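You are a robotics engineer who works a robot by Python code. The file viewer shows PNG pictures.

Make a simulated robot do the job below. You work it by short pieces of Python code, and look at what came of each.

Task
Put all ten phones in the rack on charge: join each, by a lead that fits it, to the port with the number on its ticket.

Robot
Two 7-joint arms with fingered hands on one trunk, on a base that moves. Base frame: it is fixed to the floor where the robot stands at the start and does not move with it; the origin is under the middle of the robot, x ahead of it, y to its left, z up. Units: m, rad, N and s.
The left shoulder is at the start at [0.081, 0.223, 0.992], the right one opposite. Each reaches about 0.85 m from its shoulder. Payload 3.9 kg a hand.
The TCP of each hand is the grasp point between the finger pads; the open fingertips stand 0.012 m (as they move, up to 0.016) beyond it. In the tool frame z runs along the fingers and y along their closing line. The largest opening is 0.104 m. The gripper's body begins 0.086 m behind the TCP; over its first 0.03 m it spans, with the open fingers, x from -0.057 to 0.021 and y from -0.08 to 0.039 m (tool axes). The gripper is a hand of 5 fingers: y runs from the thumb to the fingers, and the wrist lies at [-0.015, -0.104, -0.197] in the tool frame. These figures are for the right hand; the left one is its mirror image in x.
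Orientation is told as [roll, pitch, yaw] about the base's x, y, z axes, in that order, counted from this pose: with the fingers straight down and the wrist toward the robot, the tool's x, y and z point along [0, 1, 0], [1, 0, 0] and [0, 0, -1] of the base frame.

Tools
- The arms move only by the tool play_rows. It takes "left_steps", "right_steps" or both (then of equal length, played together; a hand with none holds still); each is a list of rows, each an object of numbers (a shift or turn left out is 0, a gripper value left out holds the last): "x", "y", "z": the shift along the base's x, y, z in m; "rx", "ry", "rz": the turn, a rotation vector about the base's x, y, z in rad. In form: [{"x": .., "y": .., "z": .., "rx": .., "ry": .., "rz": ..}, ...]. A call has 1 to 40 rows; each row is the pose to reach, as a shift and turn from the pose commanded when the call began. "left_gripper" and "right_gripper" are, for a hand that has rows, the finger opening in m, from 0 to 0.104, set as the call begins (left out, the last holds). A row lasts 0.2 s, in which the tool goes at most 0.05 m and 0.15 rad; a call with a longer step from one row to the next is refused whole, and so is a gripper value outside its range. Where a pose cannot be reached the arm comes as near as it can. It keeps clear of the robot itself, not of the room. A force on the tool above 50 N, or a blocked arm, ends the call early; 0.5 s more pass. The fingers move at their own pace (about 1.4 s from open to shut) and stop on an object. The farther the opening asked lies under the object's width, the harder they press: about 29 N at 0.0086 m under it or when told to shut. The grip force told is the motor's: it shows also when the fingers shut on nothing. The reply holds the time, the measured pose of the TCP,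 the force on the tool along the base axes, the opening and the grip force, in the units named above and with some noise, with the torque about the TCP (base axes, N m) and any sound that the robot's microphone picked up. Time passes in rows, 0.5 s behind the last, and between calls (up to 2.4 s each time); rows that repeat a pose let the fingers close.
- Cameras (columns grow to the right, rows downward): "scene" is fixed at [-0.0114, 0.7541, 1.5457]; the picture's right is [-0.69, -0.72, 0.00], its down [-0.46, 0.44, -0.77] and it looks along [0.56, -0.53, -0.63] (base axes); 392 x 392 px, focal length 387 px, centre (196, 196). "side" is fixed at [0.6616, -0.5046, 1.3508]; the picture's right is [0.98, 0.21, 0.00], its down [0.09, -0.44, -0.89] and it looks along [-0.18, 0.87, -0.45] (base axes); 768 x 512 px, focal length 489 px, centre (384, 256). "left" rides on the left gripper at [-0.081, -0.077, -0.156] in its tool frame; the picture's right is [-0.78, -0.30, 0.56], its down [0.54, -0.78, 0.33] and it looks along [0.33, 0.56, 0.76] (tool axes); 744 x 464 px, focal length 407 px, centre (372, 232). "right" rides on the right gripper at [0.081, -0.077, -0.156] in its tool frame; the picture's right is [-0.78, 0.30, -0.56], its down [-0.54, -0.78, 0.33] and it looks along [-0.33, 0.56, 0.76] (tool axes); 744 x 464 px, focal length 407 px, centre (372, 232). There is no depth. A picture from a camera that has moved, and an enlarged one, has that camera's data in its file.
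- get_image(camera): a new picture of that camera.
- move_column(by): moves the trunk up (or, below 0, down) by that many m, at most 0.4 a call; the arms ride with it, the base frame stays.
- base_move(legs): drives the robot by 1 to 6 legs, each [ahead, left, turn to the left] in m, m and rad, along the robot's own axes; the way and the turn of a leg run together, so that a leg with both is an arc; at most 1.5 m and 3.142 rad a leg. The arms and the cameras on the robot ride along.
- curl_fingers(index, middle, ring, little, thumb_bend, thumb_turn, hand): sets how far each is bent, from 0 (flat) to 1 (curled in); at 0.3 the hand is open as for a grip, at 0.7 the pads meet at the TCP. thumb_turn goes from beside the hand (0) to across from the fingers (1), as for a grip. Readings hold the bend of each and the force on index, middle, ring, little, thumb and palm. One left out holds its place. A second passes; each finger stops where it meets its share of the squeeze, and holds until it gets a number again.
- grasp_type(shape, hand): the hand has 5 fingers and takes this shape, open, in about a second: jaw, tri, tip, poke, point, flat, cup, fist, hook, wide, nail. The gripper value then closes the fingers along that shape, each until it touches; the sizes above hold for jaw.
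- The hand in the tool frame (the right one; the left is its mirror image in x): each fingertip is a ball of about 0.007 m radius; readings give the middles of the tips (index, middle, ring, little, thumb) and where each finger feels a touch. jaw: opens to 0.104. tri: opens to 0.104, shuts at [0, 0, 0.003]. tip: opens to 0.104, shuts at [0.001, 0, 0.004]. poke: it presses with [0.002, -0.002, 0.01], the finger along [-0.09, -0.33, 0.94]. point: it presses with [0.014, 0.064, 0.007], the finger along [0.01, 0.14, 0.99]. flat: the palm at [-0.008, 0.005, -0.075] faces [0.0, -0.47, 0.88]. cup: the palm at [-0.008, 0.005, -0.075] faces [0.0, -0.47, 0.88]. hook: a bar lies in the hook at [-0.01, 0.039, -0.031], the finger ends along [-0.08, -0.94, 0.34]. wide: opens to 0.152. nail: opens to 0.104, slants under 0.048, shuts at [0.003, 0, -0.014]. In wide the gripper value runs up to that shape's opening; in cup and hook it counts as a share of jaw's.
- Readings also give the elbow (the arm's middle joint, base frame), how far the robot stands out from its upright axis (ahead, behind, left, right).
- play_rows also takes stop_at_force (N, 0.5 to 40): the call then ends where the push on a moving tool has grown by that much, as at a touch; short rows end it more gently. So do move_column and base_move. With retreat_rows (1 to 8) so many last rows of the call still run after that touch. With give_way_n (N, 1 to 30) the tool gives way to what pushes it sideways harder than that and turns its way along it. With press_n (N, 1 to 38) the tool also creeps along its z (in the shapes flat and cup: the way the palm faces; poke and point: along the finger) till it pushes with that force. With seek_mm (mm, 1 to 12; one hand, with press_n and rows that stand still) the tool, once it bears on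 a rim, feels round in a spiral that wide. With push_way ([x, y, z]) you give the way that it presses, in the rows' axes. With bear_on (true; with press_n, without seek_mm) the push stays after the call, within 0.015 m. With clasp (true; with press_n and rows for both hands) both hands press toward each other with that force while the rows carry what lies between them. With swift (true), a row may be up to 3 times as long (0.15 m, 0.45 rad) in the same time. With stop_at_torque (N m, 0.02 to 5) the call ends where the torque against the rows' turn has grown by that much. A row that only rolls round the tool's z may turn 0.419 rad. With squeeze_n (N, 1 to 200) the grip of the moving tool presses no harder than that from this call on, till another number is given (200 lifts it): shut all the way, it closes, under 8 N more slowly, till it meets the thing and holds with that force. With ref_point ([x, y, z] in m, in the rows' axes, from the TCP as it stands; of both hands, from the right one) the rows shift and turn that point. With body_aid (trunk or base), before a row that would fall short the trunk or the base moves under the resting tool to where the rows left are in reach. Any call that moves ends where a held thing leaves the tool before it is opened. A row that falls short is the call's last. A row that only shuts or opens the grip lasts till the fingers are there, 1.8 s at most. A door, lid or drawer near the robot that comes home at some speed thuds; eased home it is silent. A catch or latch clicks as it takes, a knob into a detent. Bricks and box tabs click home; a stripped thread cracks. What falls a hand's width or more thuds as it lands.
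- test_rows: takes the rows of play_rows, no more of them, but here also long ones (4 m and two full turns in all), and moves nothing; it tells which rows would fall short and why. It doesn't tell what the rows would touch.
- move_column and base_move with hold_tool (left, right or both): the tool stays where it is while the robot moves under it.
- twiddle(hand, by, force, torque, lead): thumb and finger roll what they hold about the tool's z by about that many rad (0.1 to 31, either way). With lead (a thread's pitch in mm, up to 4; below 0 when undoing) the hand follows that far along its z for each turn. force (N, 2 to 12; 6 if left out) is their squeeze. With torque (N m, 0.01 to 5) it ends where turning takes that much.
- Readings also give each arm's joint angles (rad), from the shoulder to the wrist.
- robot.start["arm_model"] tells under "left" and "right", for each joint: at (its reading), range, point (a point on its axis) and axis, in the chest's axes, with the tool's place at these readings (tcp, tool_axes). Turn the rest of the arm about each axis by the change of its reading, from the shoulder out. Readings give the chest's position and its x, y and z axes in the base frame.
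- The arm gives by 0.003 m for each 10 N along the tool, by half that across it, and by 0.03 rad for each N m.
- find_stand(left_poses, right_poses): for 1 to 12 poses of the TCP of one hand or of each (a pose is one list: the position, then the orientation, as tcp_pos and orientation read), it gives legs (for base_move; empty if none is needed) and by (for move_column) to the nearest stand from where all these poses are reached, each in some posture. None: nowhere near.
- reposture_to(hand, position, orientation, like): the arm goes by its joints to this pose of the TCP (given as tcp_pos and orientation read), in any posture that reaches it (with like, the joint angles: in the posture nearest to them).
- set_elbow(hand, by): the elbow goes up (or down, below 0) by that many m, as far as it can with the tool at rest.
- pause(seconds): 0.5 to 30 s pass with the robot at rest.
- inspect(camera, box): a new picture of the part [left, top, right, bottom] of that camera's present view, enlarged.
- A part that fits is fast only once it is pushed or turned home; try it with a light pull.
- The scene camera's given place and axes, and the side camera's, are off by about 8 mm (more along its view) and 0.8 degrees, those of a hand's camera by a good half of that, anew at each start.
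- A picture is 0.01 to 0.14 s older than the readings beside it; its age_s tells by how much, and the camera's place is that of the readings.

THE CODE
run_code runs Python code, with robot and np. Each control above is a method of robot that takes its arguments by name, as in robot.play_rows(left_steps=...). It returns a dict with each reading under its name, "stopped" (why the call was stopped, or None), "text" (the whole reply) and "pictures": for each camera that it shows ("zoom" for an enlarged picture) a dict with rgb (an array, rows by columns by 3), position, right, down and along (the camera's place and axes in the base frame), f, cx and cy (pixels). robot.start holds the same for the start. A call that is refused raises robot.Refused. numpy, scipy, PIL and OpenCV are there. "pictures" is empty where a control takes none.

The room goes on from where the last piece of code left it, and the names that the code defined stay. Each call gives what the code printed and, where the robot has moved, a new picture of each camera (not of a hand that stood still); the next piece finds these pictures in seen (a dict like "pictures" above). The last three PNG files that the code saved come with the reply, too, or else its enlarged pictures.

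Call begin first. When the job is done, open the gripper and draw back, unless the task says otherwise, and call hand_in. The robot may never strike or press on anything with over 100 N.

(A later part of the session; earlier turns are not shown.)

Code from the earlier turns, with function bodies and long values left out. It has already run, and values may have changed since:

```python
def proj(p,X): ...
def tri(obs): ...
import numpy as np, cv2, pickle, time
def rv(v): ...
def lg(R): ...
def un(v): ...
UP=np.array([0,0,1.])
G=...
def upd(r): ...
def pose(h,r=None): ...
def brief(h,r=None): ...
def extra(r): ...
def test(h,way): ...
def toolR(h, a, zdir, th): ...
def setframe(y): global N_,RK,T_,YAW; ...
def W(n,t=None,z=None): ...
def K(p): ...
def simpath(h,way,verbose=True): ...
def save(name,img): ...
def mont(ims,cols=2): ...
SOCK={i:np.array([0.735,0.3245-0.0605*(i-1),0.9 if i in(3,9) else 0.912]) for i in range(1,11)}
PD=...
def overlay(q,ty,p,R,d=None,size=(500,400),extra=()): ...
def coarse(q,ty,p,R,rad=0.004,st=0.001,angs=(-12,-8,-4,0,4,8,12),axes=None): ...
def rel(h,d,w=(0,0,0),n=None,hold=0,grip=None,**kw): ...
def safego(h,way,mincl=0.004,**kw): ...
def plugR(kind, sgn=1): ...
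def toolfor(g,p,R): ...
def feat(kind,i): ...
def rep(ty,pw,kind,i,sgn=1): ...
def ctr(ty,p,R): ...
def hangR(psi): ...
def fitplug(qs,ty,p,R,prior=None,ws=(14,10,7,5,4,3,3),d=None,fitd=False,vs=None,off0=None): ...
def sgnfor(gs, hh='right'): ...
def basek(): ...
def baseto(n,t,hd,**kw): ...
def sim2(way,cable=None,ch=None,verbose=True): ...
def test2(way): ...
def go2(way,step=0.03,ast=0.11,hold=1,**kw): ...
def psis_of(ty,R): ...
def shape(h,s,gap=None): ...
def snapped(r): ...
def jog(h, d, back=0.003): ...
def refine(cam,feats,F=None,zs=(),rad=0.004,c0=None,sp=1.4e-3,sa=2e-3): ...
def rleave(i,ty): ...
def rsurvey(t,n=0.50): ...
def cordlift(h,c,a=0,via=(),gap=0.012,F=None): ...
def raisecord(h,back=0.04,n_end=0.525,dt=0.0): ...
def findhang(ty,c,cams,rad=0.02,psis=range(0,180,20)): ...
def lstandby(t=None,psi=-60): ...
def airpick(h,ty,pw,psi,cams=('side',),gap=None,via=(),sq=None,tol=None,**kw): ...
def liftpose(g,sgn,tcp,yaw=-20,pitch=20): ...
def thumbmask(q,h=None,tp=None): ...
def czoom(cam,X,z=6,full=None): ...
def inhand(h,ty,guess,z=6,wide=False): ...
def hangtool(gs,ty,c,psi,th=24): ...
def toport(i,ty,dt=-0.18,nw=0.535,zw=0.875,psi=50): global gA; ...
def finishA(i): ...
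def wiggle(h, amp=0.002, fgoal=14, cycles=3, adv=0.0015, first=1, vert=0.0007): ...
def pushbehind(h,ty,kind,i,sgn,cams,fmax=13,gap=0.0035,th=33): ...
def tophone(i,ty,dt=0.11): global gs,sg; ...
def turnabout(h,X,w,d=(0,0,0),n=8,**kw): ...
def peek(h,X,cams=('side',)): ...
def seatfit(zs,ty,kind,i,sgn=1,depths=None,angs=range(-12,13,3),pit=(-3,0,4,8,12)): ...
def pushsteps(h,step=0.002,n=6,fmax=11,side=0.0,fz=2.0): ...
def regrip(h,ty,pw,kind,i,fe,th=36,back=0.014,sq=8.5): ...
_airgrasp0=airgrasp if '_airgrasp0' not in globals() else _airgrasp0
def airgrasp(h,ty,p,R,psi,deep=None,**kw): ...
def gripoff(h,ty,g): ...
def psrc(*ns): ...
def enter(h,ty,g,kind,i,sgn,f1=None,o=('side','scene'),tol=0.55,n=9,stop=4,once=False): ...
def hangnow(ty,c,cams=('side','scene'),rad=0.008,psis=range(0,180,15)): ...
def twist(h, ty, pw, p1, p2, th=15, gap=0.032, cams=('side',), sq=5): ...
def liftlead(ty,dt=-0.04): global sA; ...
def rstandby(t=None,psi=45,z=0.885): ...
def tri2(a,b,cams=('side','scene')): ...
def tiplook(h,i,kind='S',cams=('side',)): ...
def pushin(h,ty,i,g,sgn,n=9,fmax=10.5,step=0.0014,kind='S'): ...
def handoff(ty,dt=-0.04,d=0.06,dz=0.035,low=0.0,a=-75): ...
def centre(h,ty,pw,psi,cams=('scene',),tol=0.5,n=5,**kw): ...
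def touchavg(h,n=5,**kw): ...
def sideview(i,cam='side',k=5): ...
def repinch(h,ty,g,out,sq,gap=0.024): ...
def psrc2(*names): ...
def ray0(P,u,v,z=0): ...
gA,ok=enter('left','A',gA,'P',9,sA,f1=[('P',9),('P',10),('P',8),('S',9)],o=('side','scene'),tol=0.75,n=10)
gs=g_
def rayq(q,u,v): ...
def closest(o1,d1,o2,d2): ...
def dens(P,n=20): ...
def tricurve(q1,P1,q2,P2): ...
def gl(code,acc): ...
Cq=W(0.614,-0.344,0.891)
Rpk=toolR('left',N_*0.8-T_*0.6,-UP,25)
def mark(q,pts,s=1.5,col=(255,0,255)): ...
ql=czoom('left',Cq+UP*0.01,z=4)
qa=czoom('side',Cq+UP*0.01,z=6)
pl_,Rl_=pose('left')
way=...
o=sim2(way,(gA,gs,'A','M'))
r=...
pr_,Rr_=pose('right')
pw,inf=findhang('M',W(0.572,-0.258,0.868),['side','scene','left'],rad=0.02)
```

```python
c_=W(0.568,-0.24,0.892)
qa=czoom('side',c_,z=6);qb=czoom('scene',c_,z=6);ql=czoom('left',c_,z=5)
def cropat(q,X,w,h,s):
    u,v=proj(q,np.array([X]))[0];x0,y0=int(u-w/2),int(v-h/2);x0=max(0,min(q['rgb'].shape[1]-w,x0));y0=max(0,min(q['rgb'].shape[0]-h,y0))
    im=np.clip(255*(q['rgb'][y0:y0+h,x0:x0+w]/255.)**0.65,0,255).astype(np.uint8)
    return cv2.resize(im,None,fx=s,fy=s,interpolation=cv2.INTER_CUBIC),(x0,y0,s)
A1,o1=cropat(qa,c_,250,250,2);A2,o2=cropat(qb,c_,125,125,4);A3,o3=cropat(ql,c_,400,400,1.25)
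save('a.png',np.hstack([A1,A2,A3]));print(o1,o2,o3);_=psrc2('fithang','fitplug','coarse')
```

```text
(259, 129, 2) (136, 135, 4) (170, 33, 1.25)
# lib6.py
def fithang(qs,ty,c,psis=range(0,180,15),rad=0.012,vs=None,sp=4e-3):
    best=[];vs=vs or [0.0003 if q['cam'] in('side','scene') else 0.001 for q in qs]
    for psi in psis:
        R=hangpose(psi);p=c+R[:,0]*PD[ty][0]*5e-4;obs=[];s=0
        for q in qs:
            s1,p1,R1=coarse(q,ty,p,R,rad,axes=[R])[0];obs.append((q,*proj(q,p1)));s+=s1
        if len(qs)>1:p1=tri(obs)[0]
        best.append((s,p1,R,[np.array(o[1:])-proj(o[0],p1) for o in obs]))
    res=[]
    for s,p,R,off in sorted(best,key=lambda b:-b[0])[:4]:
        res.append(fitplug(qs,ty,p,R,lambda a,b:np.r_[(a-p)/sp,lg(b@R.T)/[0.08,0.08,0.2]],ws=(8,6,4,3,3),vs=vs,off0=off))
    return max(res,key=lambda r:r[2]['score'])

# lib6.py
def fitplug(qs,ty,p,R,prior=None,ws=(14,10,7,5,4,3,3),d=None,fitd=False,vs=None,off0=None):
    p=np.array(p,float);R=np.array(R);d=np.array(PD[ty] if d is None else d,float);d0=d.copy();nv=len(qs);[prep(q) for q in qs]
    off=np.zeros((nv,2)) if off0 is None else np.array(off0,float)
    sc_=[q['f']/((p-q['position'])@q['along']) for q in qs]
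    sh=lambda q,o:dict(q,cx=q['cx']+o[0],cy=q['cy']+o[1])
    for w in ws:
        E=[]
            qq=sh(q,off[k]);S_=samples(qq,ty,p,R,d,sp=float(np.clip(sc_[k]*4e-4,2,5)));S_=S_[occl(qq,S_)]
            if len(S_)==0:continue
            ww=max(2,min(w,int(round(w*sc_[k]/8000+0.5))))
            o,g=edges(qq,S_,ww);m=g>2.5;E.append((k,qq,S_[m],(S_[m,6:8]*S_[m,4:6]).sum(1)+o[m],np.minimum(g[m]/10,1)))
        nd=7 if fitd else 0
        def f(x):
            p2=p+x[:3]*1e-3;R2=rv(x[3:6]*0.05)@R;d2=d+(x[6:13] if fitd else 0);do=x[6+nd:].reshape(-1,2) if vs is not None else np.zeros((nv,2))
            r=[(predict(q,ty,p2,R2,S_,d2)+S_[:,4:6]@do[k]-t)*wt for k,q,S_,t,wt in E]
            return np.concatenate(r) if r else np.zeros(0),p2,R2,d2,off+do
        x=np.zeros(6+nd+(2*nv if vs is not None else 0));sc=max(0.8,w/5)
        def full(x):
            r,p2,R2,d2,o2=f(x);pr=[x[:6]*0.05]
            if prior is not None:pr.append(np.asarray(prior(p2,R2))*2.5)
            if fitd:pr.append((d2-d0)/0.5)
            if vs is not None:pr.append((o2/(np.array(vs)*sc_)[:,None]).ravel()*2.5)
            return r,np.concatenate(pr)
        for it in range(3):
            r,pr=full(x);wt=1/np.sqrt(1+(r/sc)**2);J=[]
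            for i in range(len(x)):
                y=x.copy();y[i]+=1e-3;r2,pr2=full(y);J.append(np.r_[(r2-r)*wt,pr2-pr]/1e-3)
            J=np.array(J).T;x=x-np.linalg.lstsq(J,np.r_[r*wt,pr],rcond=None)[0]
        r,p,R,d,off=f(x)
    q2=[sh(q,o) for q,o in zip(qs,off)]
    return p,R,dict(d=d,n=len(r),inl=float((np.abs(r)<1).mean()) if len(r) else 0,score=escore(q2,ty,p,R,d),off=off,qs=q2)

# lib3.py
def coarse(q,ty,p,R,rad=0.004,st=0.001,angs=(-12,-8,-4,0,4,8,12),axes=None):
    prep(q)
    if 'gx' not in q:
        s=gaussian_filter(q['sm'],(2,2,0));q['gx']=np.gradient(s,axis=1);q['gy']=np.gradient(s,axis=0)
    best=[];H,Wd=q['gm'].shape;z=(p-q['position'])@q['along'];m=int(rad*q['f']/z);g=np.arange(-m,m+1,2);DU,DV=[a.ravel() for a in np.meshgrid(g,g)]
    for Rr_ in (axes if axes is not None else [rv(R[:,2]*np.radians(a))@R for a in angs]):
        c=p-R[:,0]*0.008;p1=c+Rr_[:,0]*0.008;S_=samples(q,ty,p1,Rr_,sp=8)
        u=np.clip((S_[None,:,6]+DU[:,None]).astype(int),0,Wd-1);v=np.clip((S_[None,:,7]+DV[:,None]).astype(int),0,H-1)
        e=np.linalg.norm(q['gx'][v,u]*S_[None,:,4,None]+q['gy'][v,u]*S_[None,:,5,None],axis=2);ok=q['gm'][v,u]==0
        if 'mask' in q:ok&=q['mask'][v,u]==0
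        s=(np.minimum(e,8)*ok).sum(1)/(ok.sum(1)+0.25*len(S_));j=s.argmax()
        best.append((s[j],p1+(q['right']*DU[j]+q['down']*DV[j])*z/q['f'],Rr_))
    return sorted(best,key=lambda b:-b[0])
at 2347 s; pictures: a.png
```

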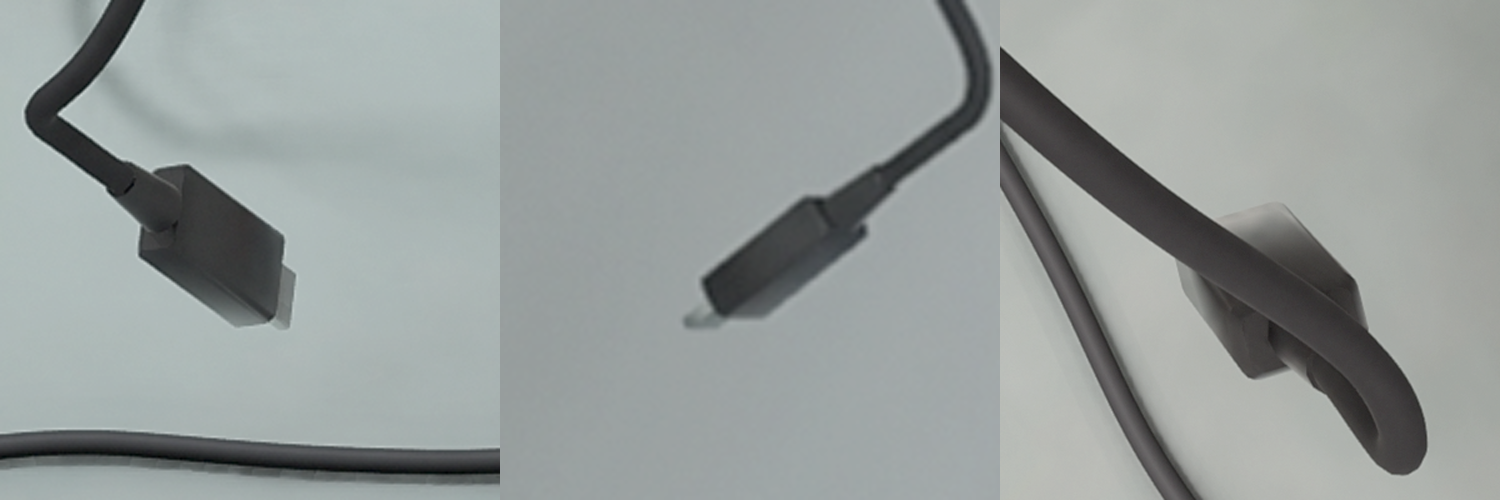

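```python
def unc(o,u,v):return (o[0]+u/o[2],o[1]+v/o[2])
def tri_(l):return closest(*rayq(l[0][0],*l[0][1]),*rayq(l[1][0],*l[1][1]))
tp_,e1=tri_([(qa,unc(o1,291,302)),(qb,unc(o2,697-500,322))]);tl_,e2=tri_([(qa,unc(o1,120,178)),(qb,unc(o2,885-500,180))])
print(K(tp_),e1,K(tl_),e2,np.linalg.norm(tp_-tl_));ax_=un(tp_-tl_);print(K(ax_))
def fitfree(qs,ty,tip,ax,rolls=range(0,180,15)):
    y0=un(np.cross(UP,ax));res=[];vs=[0.0004 if q['cam'] in('side','scene') else 0.001 for q in qs]
    for ro in rolls:
        R=rv(ax*np.radians(ro))@np.array([ax,y0,np.cross(ax,y0)]).T;p=tip-ax*PD[ty][3]*1e-3;obs=[]
        for q in qs:
            s1,p1,R1=coarse(q,ty,p,R,0.003,axes=[R])[0];obs.append((q,*proj(q,p1)))
        p1=tri(obs)[0];off=[np.array(o[1:])-proj(o[0],p1) for o in obs]
        res.append(fitplug(qs,ty,p1,R,lambda a,b:np.r_[(a-p1)/4e-3,lg(b@R.T)/0.15],ws=(8,6,4,3,3),vs=vs,off0=off))
    return max(res,key=lambda r:r[2]['score']*(0.5+0.5*r[2]['inl']))
p_,R_,inf=fitfree([qa,qb],'M',tp_,ax_);pw=(p_,R_);print(K(ctr('M',*pw)),'axis',K(R_[:,0]),'width',K(R_[:,1]),'thick',K(R_[:,2]),inf['inl'],inf['off'])
save('a.png',mont([overlay(q,'M',*pw,size=(400,392)) for q in inf['qs']]+[overlay(ql,'M',*pw,size=(400,392))],3))
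_=psrc2('presentplan');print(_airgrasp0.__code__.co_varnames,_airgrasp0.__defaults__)
import subprocess;print(subprocess.run("grep -h -A6 'def airgrasp' /workdir/runs/start0/lib*.py | head -40",shell=True,capture_output=True,text=True).stdout)
```

```text
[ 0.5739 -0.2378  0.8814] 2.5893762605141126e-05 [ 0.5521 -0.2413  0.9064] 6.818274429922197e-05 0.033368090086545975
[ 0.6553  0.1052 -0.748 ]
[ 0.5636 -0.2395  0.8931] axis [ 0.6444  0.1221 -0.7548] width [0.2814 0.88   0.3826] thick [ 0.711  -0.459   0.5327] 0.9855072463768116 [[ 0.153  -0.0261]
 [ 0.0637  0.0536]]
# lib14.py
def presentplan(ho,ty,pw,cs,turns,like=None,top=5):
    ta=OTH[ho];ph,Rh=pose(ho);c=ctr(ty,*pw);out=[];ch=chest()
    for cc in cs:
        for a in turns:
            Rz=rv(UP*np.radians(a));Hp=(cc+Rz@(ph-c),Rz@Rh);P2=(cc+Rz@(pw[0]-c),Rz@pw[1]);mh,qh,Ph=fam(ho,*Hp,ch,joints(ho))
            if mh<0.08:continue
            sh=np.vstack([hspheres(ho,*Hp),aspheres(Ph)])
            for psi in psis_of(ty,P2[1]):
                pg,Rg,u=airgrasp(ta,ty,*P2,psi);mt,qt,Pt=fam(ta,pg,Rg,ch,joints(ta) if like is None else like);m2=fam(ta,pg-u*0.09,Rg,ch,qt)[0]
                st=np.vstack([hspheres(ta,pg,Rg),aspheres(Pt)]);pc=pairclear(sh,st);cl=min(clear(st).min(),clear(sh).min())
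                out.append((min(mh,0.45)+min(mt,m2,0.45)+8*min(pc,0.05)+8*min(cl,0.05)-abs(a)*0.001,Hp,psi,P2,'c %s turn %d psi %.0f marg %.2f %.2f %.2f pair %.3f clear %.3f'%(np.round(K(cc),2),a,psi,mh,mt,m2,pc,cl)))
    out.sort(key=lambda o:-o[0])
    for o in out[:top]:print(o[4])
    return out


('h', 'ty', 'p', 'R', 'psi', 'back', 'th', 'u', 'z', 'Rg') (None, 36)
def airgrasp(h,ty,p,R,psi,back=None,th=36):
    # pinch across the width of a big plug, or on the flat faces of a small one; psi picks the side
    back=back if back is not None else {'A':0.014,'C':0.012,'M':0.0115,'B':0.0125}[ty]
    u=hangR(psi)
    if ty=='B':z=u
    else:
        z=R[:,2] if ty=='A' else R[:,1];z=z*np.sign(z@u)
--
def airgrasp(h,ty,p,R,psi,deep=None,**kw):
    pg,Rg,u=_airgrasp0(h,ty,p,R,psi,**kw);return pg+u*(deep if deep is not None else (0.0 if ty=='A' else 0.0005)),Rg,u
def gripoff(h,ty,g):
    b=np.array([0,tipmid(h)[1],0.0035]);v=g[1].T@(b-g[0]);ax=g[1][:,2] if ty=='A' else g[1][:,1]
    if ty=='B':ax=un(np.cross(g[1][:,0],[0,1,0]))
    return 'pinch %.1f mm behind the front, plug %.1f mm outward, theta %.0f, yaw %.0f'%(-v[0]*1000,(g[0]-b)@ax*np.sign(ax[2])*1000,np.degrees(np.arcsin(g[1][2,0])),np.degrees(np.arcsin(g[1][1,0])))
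at 2347 s; pictures: a.png
```

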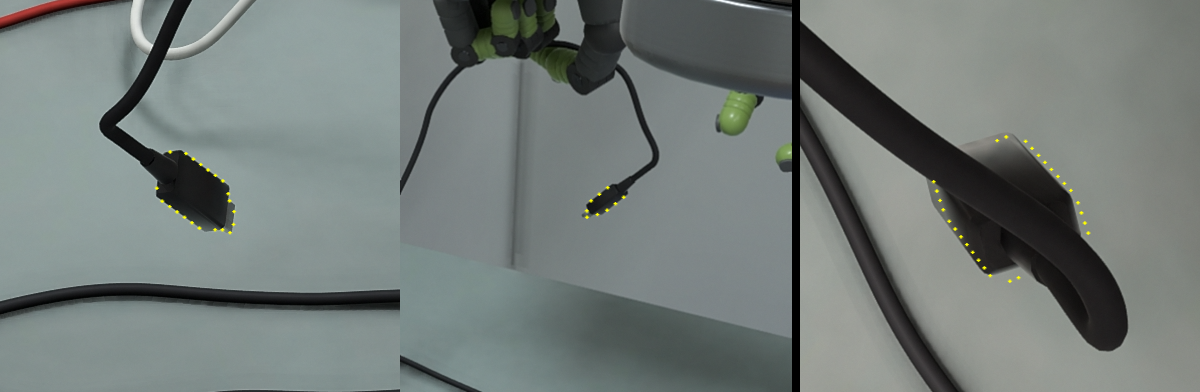

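```python
for th in (30,36,42):
    pg,Rg,u=airgrasp('right','M',*pw,70,back=0.0135,th=th,deep=0.0);print(th,K(pg),K(u),K(Rg[:,2]),end=' ')
    res=simpath('right',[(pg-u*0.10+UP*0.01,Rg),(pg-u*0.04,Rg),(pg,Rg)])
print(subprocess.run("grep -h -A12 'def airgrasp' /workdir/runs/start0/lib14.py | head -14",shell=True,capture_output=True,text=True).stdout)
```

```text
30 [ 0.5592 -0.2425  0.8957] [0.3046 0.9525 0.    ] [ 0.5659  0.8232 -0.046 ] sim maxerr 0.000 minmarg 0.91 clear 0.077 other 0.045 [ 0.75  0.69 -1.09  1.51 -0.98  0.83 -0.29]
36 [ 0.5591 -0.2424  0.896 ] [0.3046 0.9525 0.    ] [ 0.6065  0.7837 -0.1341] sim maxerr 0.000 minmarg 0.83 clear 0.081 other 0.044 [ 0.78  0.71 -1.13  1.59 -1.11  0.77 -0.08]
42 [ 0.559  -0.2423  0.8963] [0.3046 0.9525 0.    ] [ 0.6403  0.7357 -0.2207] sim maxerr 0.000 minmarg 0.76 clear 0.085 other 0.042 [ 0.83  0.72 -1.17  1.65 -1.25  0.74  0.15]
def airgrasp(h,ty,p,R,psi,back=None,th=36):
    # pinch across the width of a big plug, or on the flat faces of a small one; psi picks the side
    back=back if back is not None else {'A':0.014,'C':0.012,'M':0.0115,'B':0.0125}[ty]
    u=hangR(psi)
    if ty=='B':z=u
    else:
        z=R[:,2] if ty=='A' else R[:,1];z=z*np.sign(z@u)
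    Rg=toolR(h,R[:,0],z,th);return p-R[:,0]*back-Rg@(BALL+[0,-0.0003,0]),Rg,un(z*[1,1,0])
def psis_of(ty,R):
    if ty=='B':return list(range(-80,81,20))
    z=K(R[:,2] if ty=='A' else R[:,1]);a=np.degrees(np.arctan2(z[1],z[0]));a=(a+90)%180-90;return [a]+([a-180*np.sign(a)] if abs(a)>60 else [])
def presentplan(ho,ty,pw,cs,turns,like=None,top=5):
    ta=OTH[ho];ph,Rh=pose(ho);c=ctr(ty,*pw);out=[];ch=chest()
at 2347 s; pictures: none, as the robot has not moved
```

```python
def airgrasp(h,ty,p,R,psi,deep=None,**kw):
    pg,Rg,u=_airgrasp0(h,ty,p,R,psi,**kw);u=un(Rg[:,2]-R[:,0]*(Rg[:,2]@R[:,0]))
    return pg+u*(deep if deep is not None else (0.0 if ty=='A' else 0.0005)),Rg,u
G.im=[];G.c1=np.zeros(6)
g_=airpick('right','M',pw,70,cams=('scene',),th=34,back=0.0138,tol=0.8,deep=0.0)
if g_ is not None:gs=g_;print(gripoff('right','M',gs))
```

```text
centre [ 0.5642 -0.2399  0.8926] axis [ 0.64  0.11 -0.76] psi 70 inl 0.95 md 0.0 D [-0.   0.1 -0.2] to go [41.8  0.2  0.3] turn 2.2
  centre [ 0.5649 -0.2391  0.8939] axis [ 0.64  0.11 -0.76] psi 70 inl 0.95 md -1.1 D [-0.8  0.2 -0.6] to go [10.8  0.6 -0.3] turn 0.5
  centre [ 0.5651 -0.2377  0.8949] axis [ 0.64  0.11 -0.76] psi 69 inl 0.94 md -1.5 D [-1.2  0.2 -0.8] to go [3.2 0.8 0.7] turn 1.0
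  centre [ 0.5641 -0.2374  0.8937] axis [ 0.65  0.12 -0.76] psi 69 inl 0.95 md -0.8 D [-0.2 -0.1  0. ] to go [-0.3  0.2 -0.2] turn 1.0
gap 0.0052 [4.3, 4.3] [[0.0008, 0.004, 0.003], None, None, None, [0.0002, -0.0021, 0.0031]]
gap 0.004 [7.5, 0.1, 0.0, 0.0, 7.4, 0.0] [[0.0009, 0.0088, 0.004], [0.0007, -0.007, 0.0032]] [[0.0015, 0.0049, 0.0044], None, None, None, [-0.0001, -0.0017, 0.0035]]
c(tool) [3.  2.8 3.2] axis [ 0.862 -0.068  0.503] y [-0.503  0.009  0.864] inl 0.79
pinch 12.3 mm behind the front, plug -1.7 mm outward, theta 30, yaw -4
at 2369 s; pictures: scene, right, side, a.png
```

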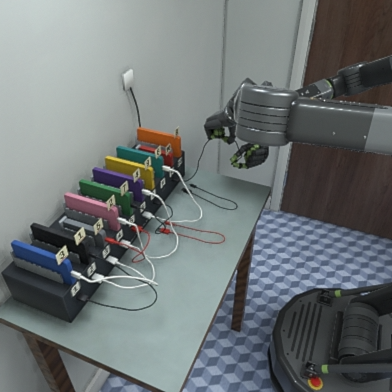

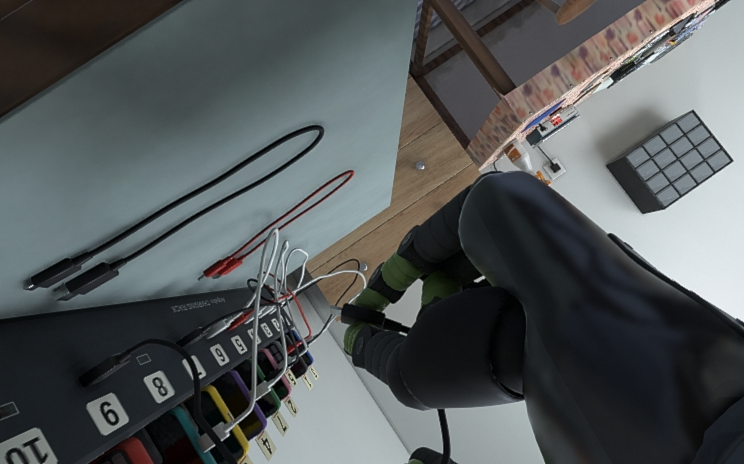

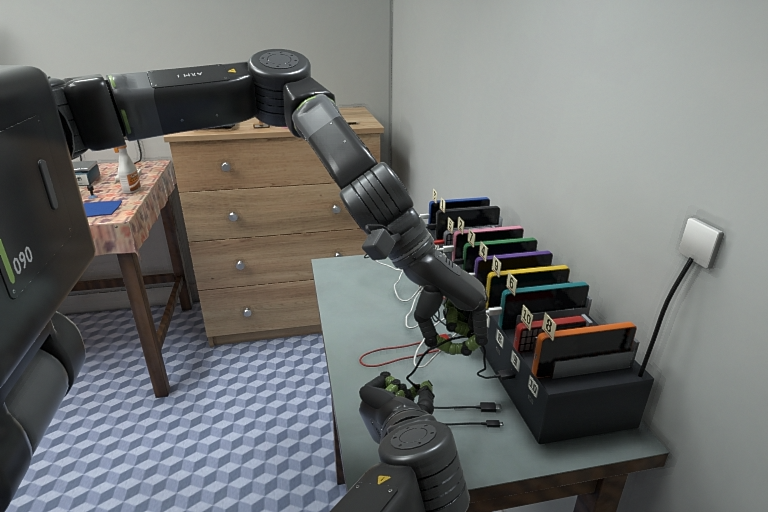

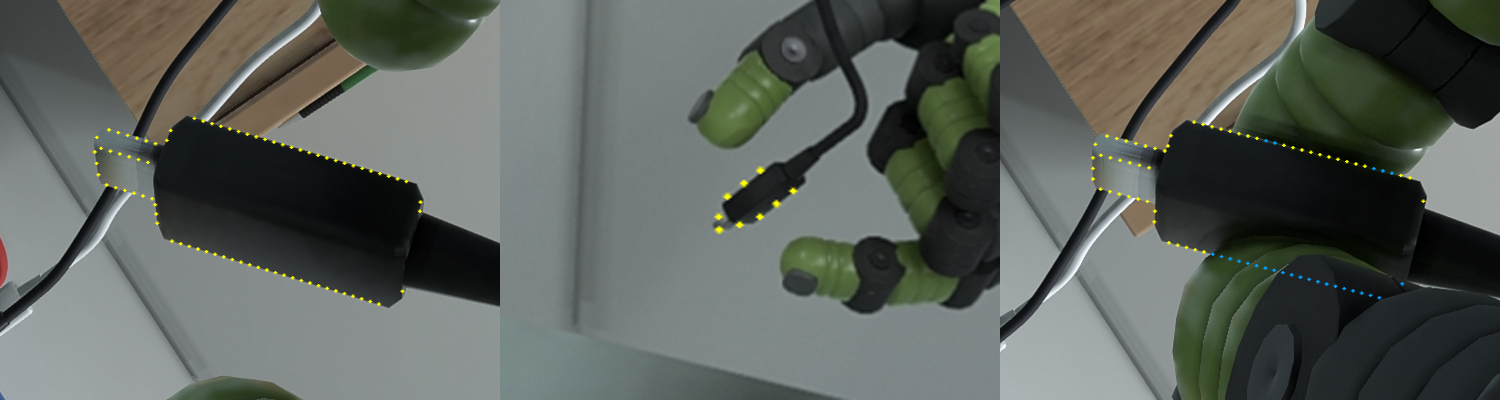

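```python
pl_,Rl_=pose('left')
rel('left',W(0,0,-0.012),n=2,hold=0,stop_at_force=3)
rel('left',[0,0,0],n=1,hold=5,grip=0.035)
r=safego('left',[(pl_+W(0,0.01,0.07),Rl_),(W(0.56,-0.10,1.06),toolR('left',hangR(-60),-UP,5)),(W(0.50,basek()[1]+0.27,1.06),Rpk)],hold=1)
shape('left','tip',0.028)
gs,zq,pw,inf=inhand('right','M',gs);print(gripoff('right','M',gs),inf['inl']);print(brief('right'))
```

```text
pinch 12.1 mm behind the front, plug -2.3 mm outward, theta 31, yaw -6 0.8125
right p=[0.6078 0.0026 0.8958] o=[-1.461  0.554  2.927] F=[-0.19, -0.05, -0.09] gap=0.0026 grip=8.3 ff=[7.7, 0.0, 0.0, 0.0, 7.5, 0.1] q=[0.824, 0.73, -1.222, 1.583, -0.97, 0.684, -0.188] stop=None
at 2382 s; pictures: scene, left, side, 4990_zoom.png
```

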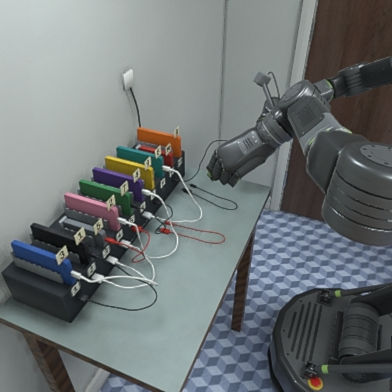

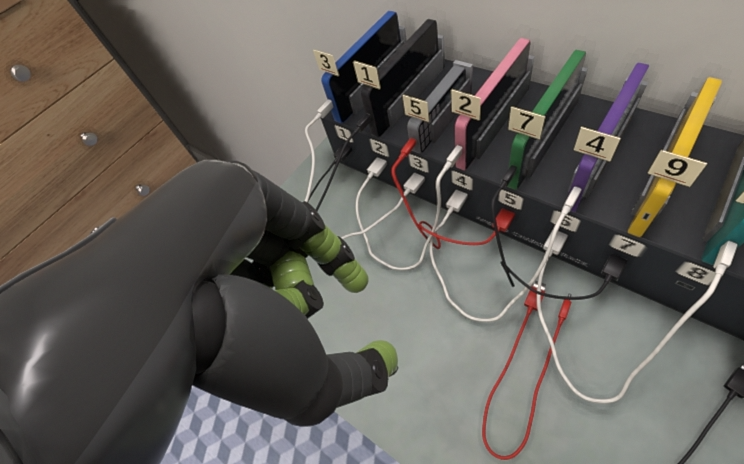

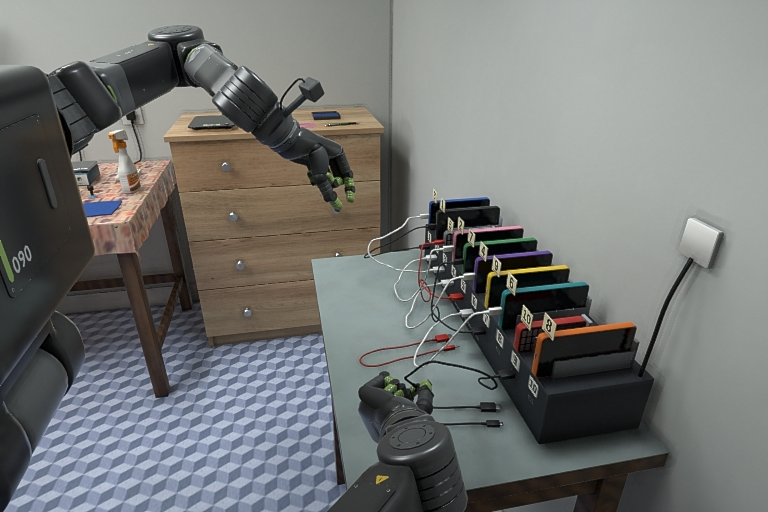

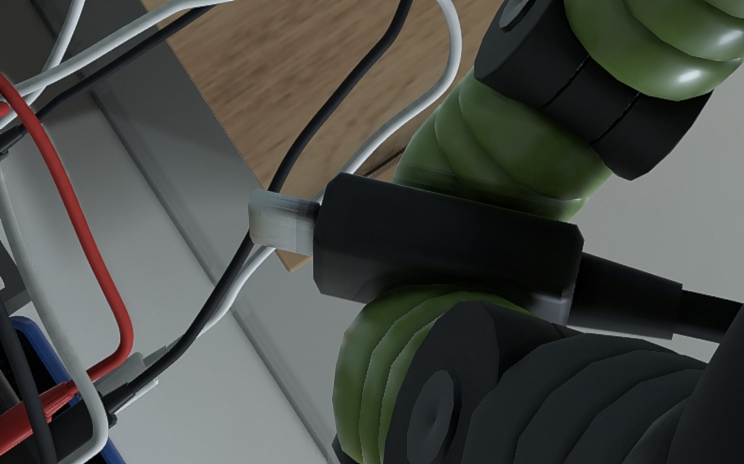

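```python
sg=sgnfor(gs);Rin=toolfor(gs,feat('S',7),plugR('S',sg))[1];pr_,Rr_=pose('right')
rel('right',[0,0,0],n=1,squeeze_n=6.5)
way=[(W(0.57,-0.27,0.95),rv(lg(Rin@Rr_.T)*0.5)@Rr_),(W(0.59,-0.27,0.975),Rin)]
print(test('right',way)[:100]);res=simpath('right',way)
if res[:,0].max()<0.002:
    r=safego('right',way,ast=0.08,hold=1);print(brief('right'))
```

```text
every row is in reach
right fingertips at the last pose, as now bent (base frame): [[0.654, -0.024, 
sim maxerr 0.000 minmarg 0.29 clear 0.086 other 0.108 [ 1.81 -0.01 -2.11  1.5  -1.77  1.71  0.19]
right p=[ 0.651  -0.0159  0.9736] o=[ 0.539  0.008 -1.272] F=[0.4, -0.3, -0.6] gap=0.0038 grip=6.6 ff=[6.1, 0.1, 0.0, 0.0, 6.0, 0.0] q=[1.728, 0.035, -2.014, 1.506, -1.864, 1.806, 0.171] stop=None
at 2390 s; pictures: scene, right, side
```

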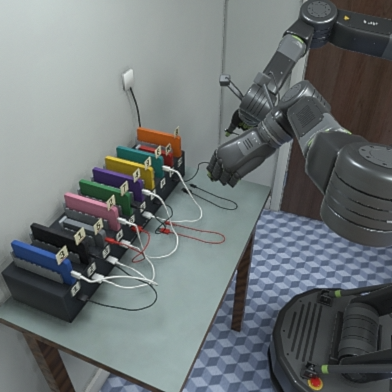

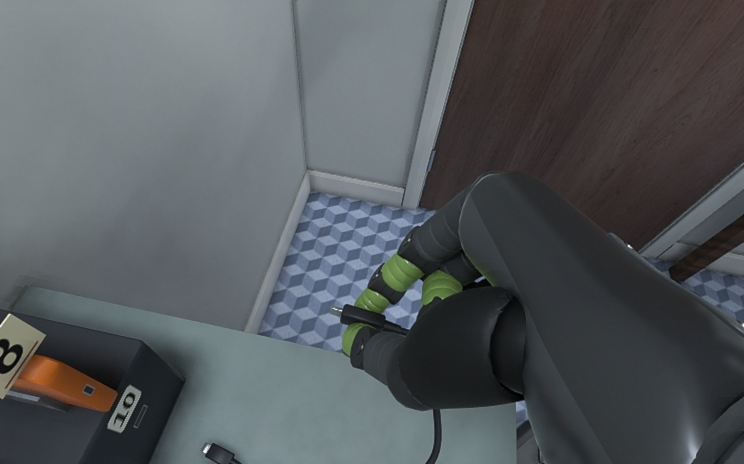

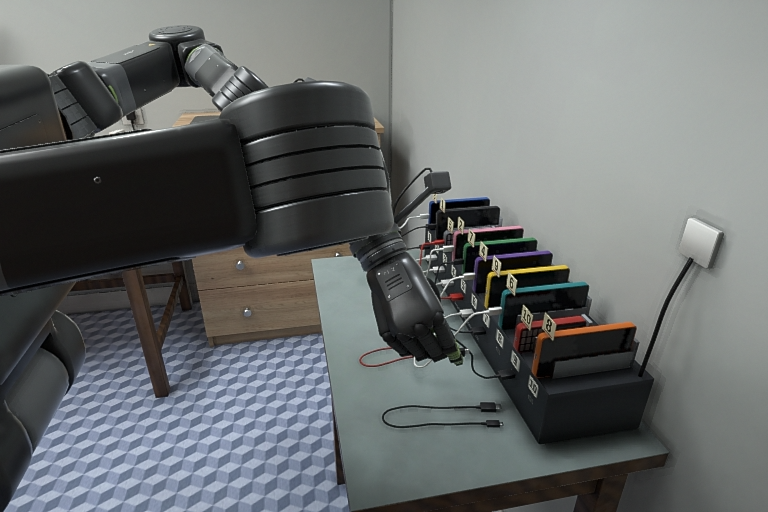

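```python
baseto(0.075,0.01,0);baseto(0.075,0.065,0,hold_tool='right');print(K(pose('right')[0]))
gs,zq,pw,inf=inhand('right','M',gs,wide=True);print(gripoff('right','M',gs),round(inf['inl'],2));sg=sgnfor(gs)
way=[toolfor(gs,feat('S',7)+W(-0.07,0,0.02),plugR('S',sg)),toolfor(gs,feat('S',7)-N_*0.04,plugR('S',sg))];Rin=toolfor(gs,feat('S',7),plugR('S',sg))
res=simpath('right',way+[Rin]);print(test('right',way+[Rin])[:60])
if res[:,2].min()>-0.001:
    r=safego('right',way,ast=0.08,hold=1);print(brief('right'))
    G.c1=np.zeros(6);G.only=0.0015;G.clip=SOCK[7][0]
    gs,zq,pw,inf=inhand('right','M',gs,wide=True);print(gripoff('right','M',gs),round(inf['inl'],2),rep('M',pw,'S',7,sg))
```

```text
base [ 0.077  0.017 -0.084] None []
base [0.076 0.058 0.031] None []
[ 0.5885 -0.0482  0.9733]
pinch 12.9 mm behind the front, plug -2.8 mm outward, theta 26, yaw -4 0.97
sim maxerr 0.000 minmarg 0.33 clear 0.004 other 0.165 [ 1.51 -0.04 -1.99  0.81 -2.03  1.54 -0.39]
every row is in reach
right fingertips at the last pose, as 
right p=[0.6386 0.2276 0.9113] o=[ 0.45   0.023 -1.228] F=[-0.4, -0.2, 0.6] gap=0.0038 grip=6.7 ff=[6.0, 0.1, 0.0, 0.1, 6.0, 0.0] q=[1.593, 0.042, -2.082, 1.101, -1.944, 1.562, -0.197] stop=None
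pinch 11.9 mm behind the front, plug -3.1 mm outward, theta 27, yaw -5 1.0 tip n,t,z [-35.9  -0.1  -0.2]  roll,pitchdown,yaw [-0.6  1.2  1.1]
at 2396 s; pictures: scene, right, left, side, 5000_zoom.png, 5005_zoom.png
```

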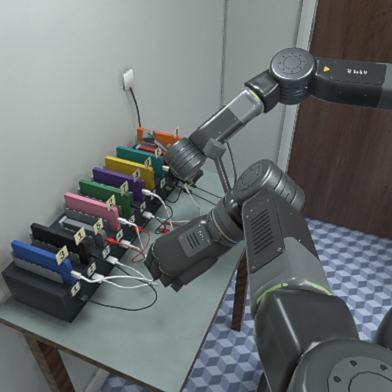

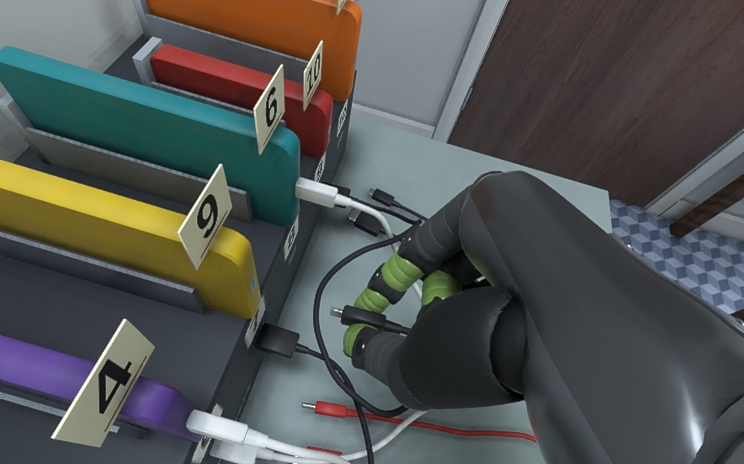

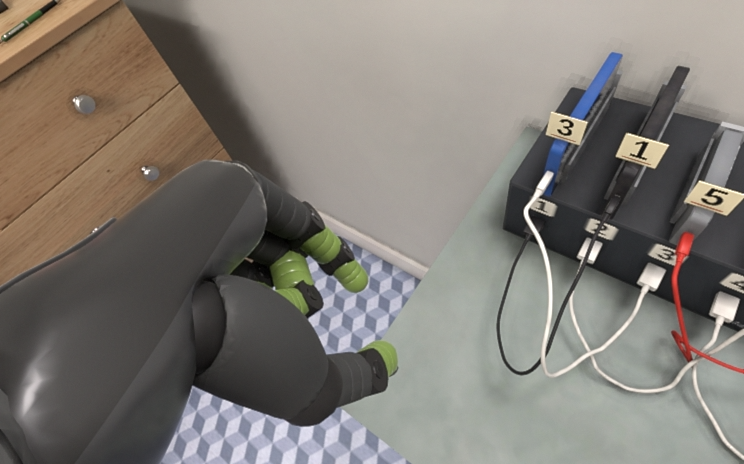

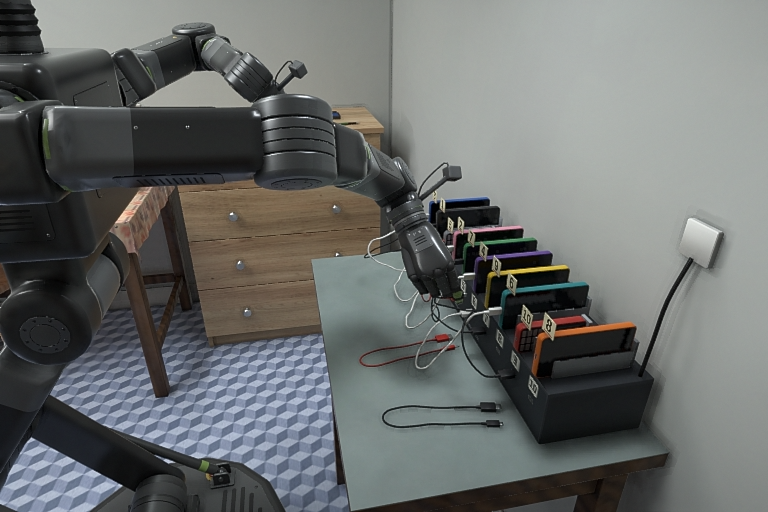

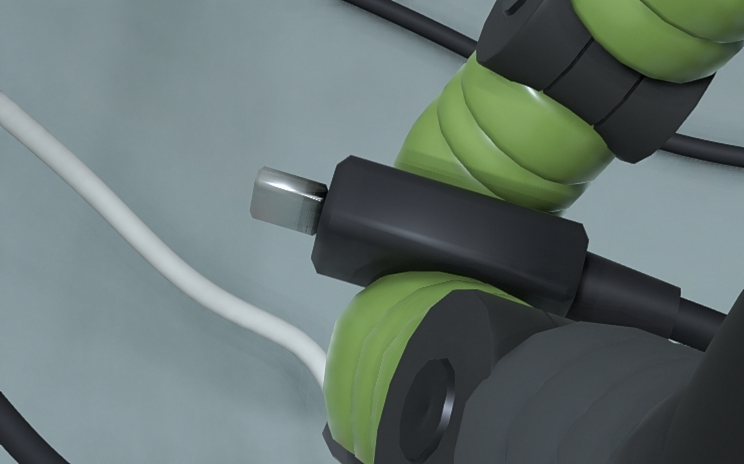

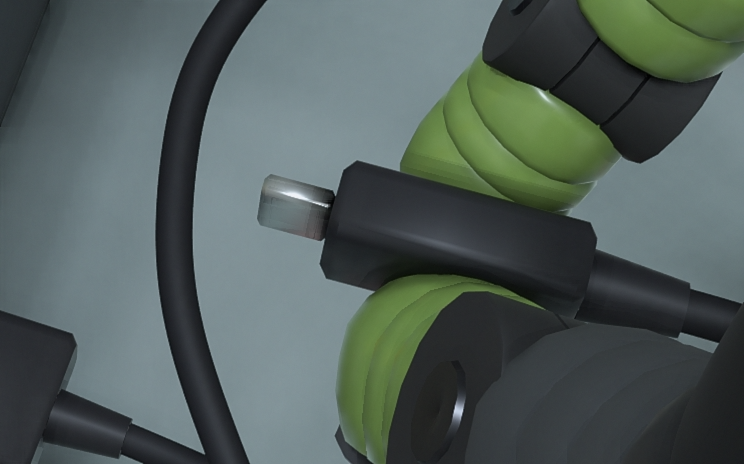

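```python
gs,ok=enter('right','M',gs,'S',7,sg,f1=[('S',7),('S',9),('S',10),('P',8),('P',10)],o=('side',),once=True,tol=0.55,n=11);print(ok,G.ent,gripoff('right','M',gs))
```

```text
0 [-54.7   2.2  -0.4] tip [-37.5   1.   -0.7] rpy [-0.4  0.5  1.3] F [ 0.1 -0.2  0. ] ff 5.9 inl 1.00 ref 1 sl 0.5 lat 0.1 sc [6.4]
1 [-24.1   1.9   2.1] tip [-6.4  0.1  0.7] rpy [ 0.1 -0.6 -1.1] F [-0.2 -0.1 -0.1] ff 6.0 inl 0.84 ref 1 sl 0.2 lat 0.0 sc [7.4]
2 [-18.7   2.4   1.3] tip [-1.6 -0.1 -0.1] rpy [ 0.1 -1.6 -0.3] F [ 0.1 -0.2  0.2] ff 6.1 inl 0.92 ref 1 sl 1.2 lat 0.0 sc [6.8]
3 [-15.7   0.7   0.4] tip [ 2.1  0.6 -1.4] rpy [ 0.4 -1.7 -0.2] F [-3.4 -0.2 -0.5] ff 6.1 inl 0.93 ref 0 sl 0.0 lat 0.0 sc [0.]
True (array([ 2.0834,  0.564 , -1.4287]), array([ 0.4027, -1.6561, -0.1793]), array([-3.4495, -0.1517, -0.47  ])) pinch 11.2 mm behind the front, plug -3.0 mm outward, theta 25, yaw -5
at 2405 s; pictures: scene, right, side, a.png
```

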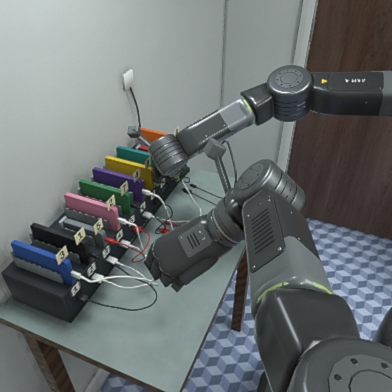

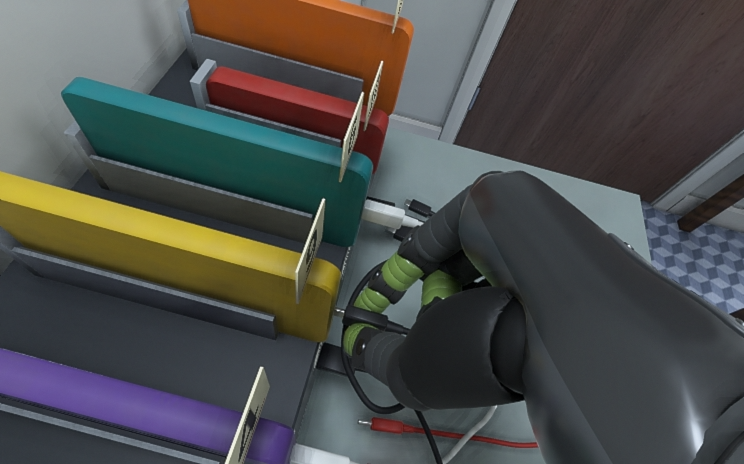

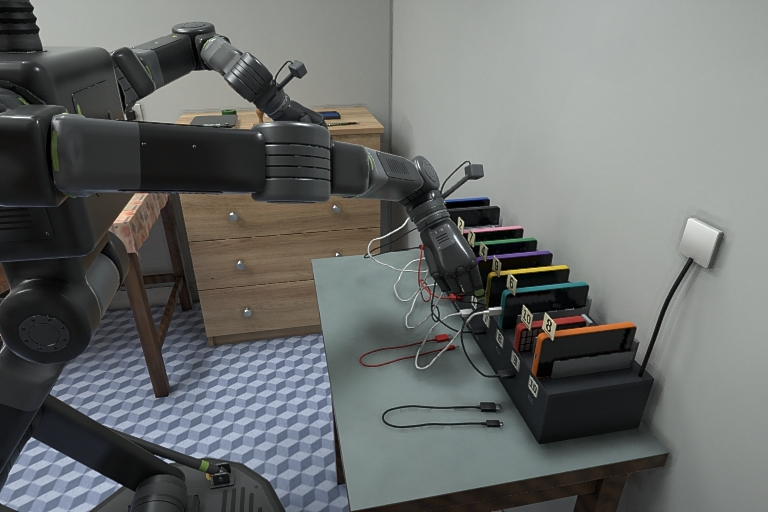

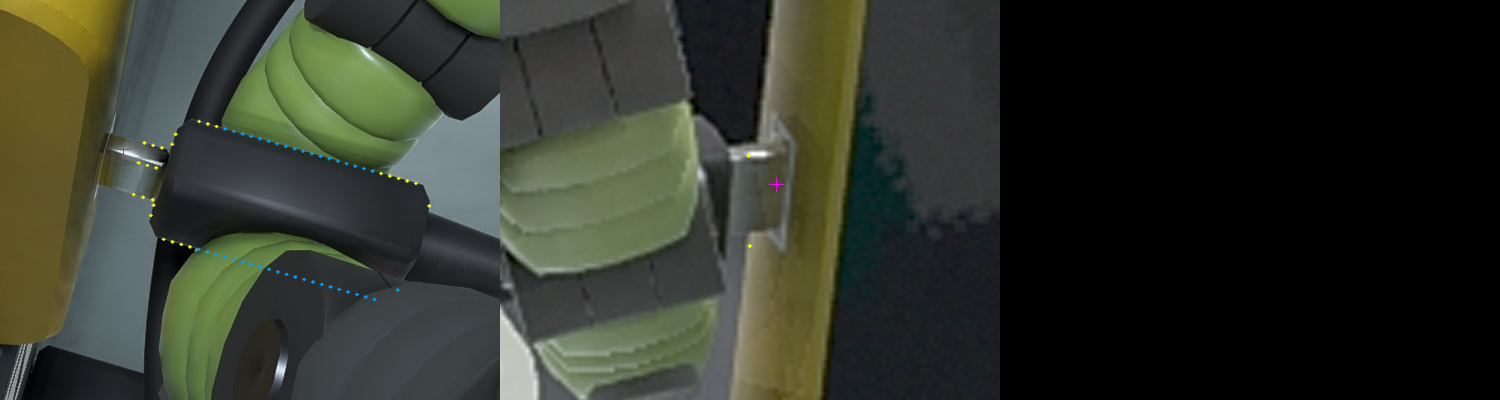

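```python
r=rel('right',W(0.0045,0,0.0004),n=5,hold=2,squeeze_n=9);F=K(np.array(r['right_mean force']));print(np.round(F,1),r['right_finger forces'][::4],r['right_finger_gap'],extra(r));ok=snapped(r)
g_,zq,pw,inf=inhand('right','M',gs);print(gripoff('right','M',g_),rep('M',pw,'S',7,sg),inf['inl'])
ims=tiplook('right',7);save('b.png',mont([cv2.resize(i_,(600,480)) for i_ in ims]+[cv2.resize(overlay(zq,'M',*pw,size=(500,400)),(600,480))],3))
```

```text
[-5.5 -0.8 -1. ] [8.2, 7.2] 0.0037 []
pinch 10.4 mm behind the front, plug -2.9 mm outward, theta 20, yaw -5 tip n,t,z [ 3.2 -0.8  1.2]  roll,pitchdown,yaw [ 0.4 -5.5  0.1] 0.9166666666666666
at 2406 s; pictures: scene, side, b.png
```

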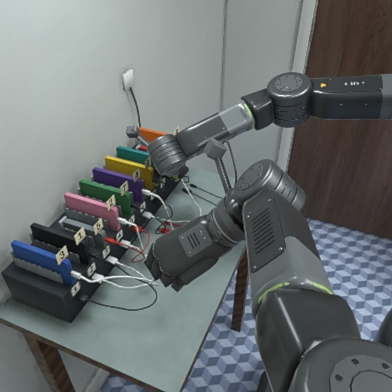

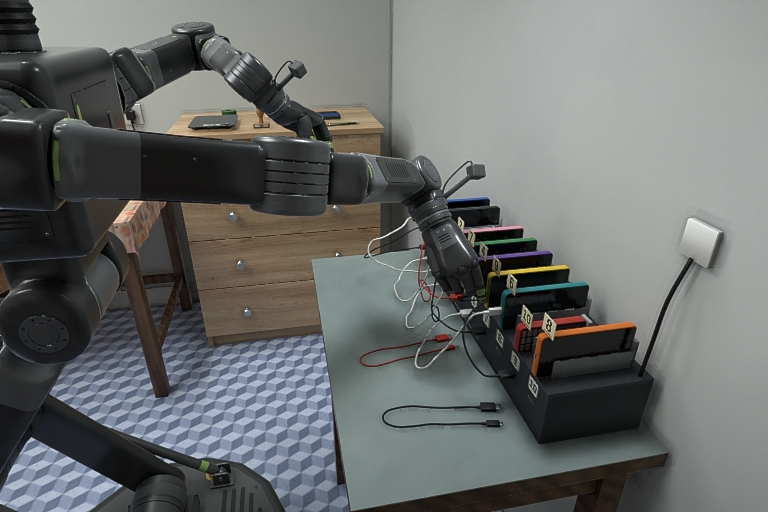

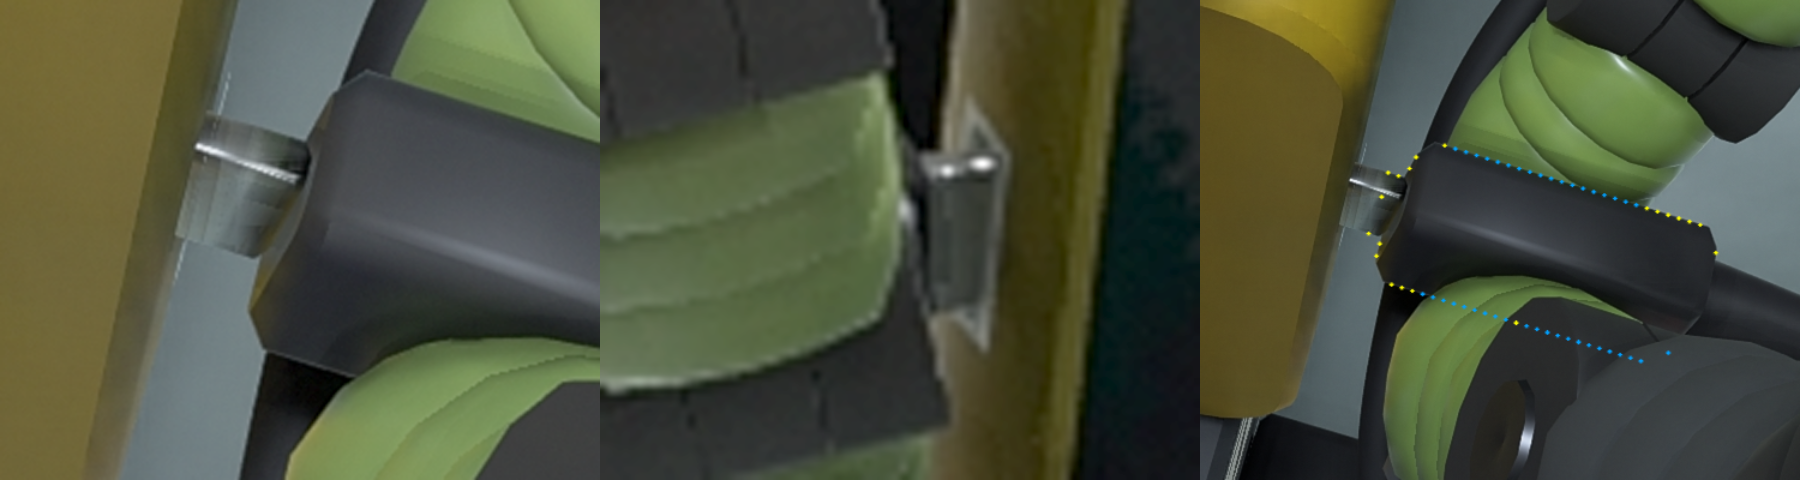

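```python
gs=g_;ims=[]
for k in range(3):
    w=np.degrees(K(lg(pw[1]@plugR('S',sg).T)))
    r=rel('right',W(0.0025,0,float(np.clip(-w[1]*2.2e-4,-8e-4,1.4e-3))),n=4,hold=2);F=K(np.array(r['right_mean force']));print(np.round(F,1),r['right_finger forces'][::4],r['right_finger_gap'],extra(r));ok=snapped(r)
    gs,zq,pw,inf=inhand('right','M',gs);print(gripoff('right','M',gs),rep('M',pw,'S',7,sg),inf['inl']);ims+=tiplook('right',7)
    w=np.degrees(K(lg(pw[1]@plugR('S',sg).T)))
    if ok or F[0]<-10 or abs(w[1])>9 or abs(F[2])>3:break
save('b.png',mont([cv2.resize(i_,(450,360)) for i_ in ims],4));print(ok)
```

```text
[-6.4 -0.9 -1.6] [7.5, 7.7] 0.0026 []
pinch 8.0 mm behind the front, plug -2.3 mm outward, theta 20, yaw -13 tip n,t,z [ 4.4 -0.8  1.8]  roll,pitchdown,yaw [-0.1 -6.   7.9] 0.9655172413793104
  ! ['heard: snap']
[-4.6 -0.5 -1.5] [6.2, 5.6] 0.0021 ['heard: snap']
pinch 5.9 mm behind the front, plug -2.5 mm outward, theta 25, yaw -10 tip n,t,z [6.7 0.1 2.6]  roll,pitchdown,yaw [-1.6 -1.3  5.3] 1.0
True
at 2409 s; pictures: scene, right, side, b.png
```

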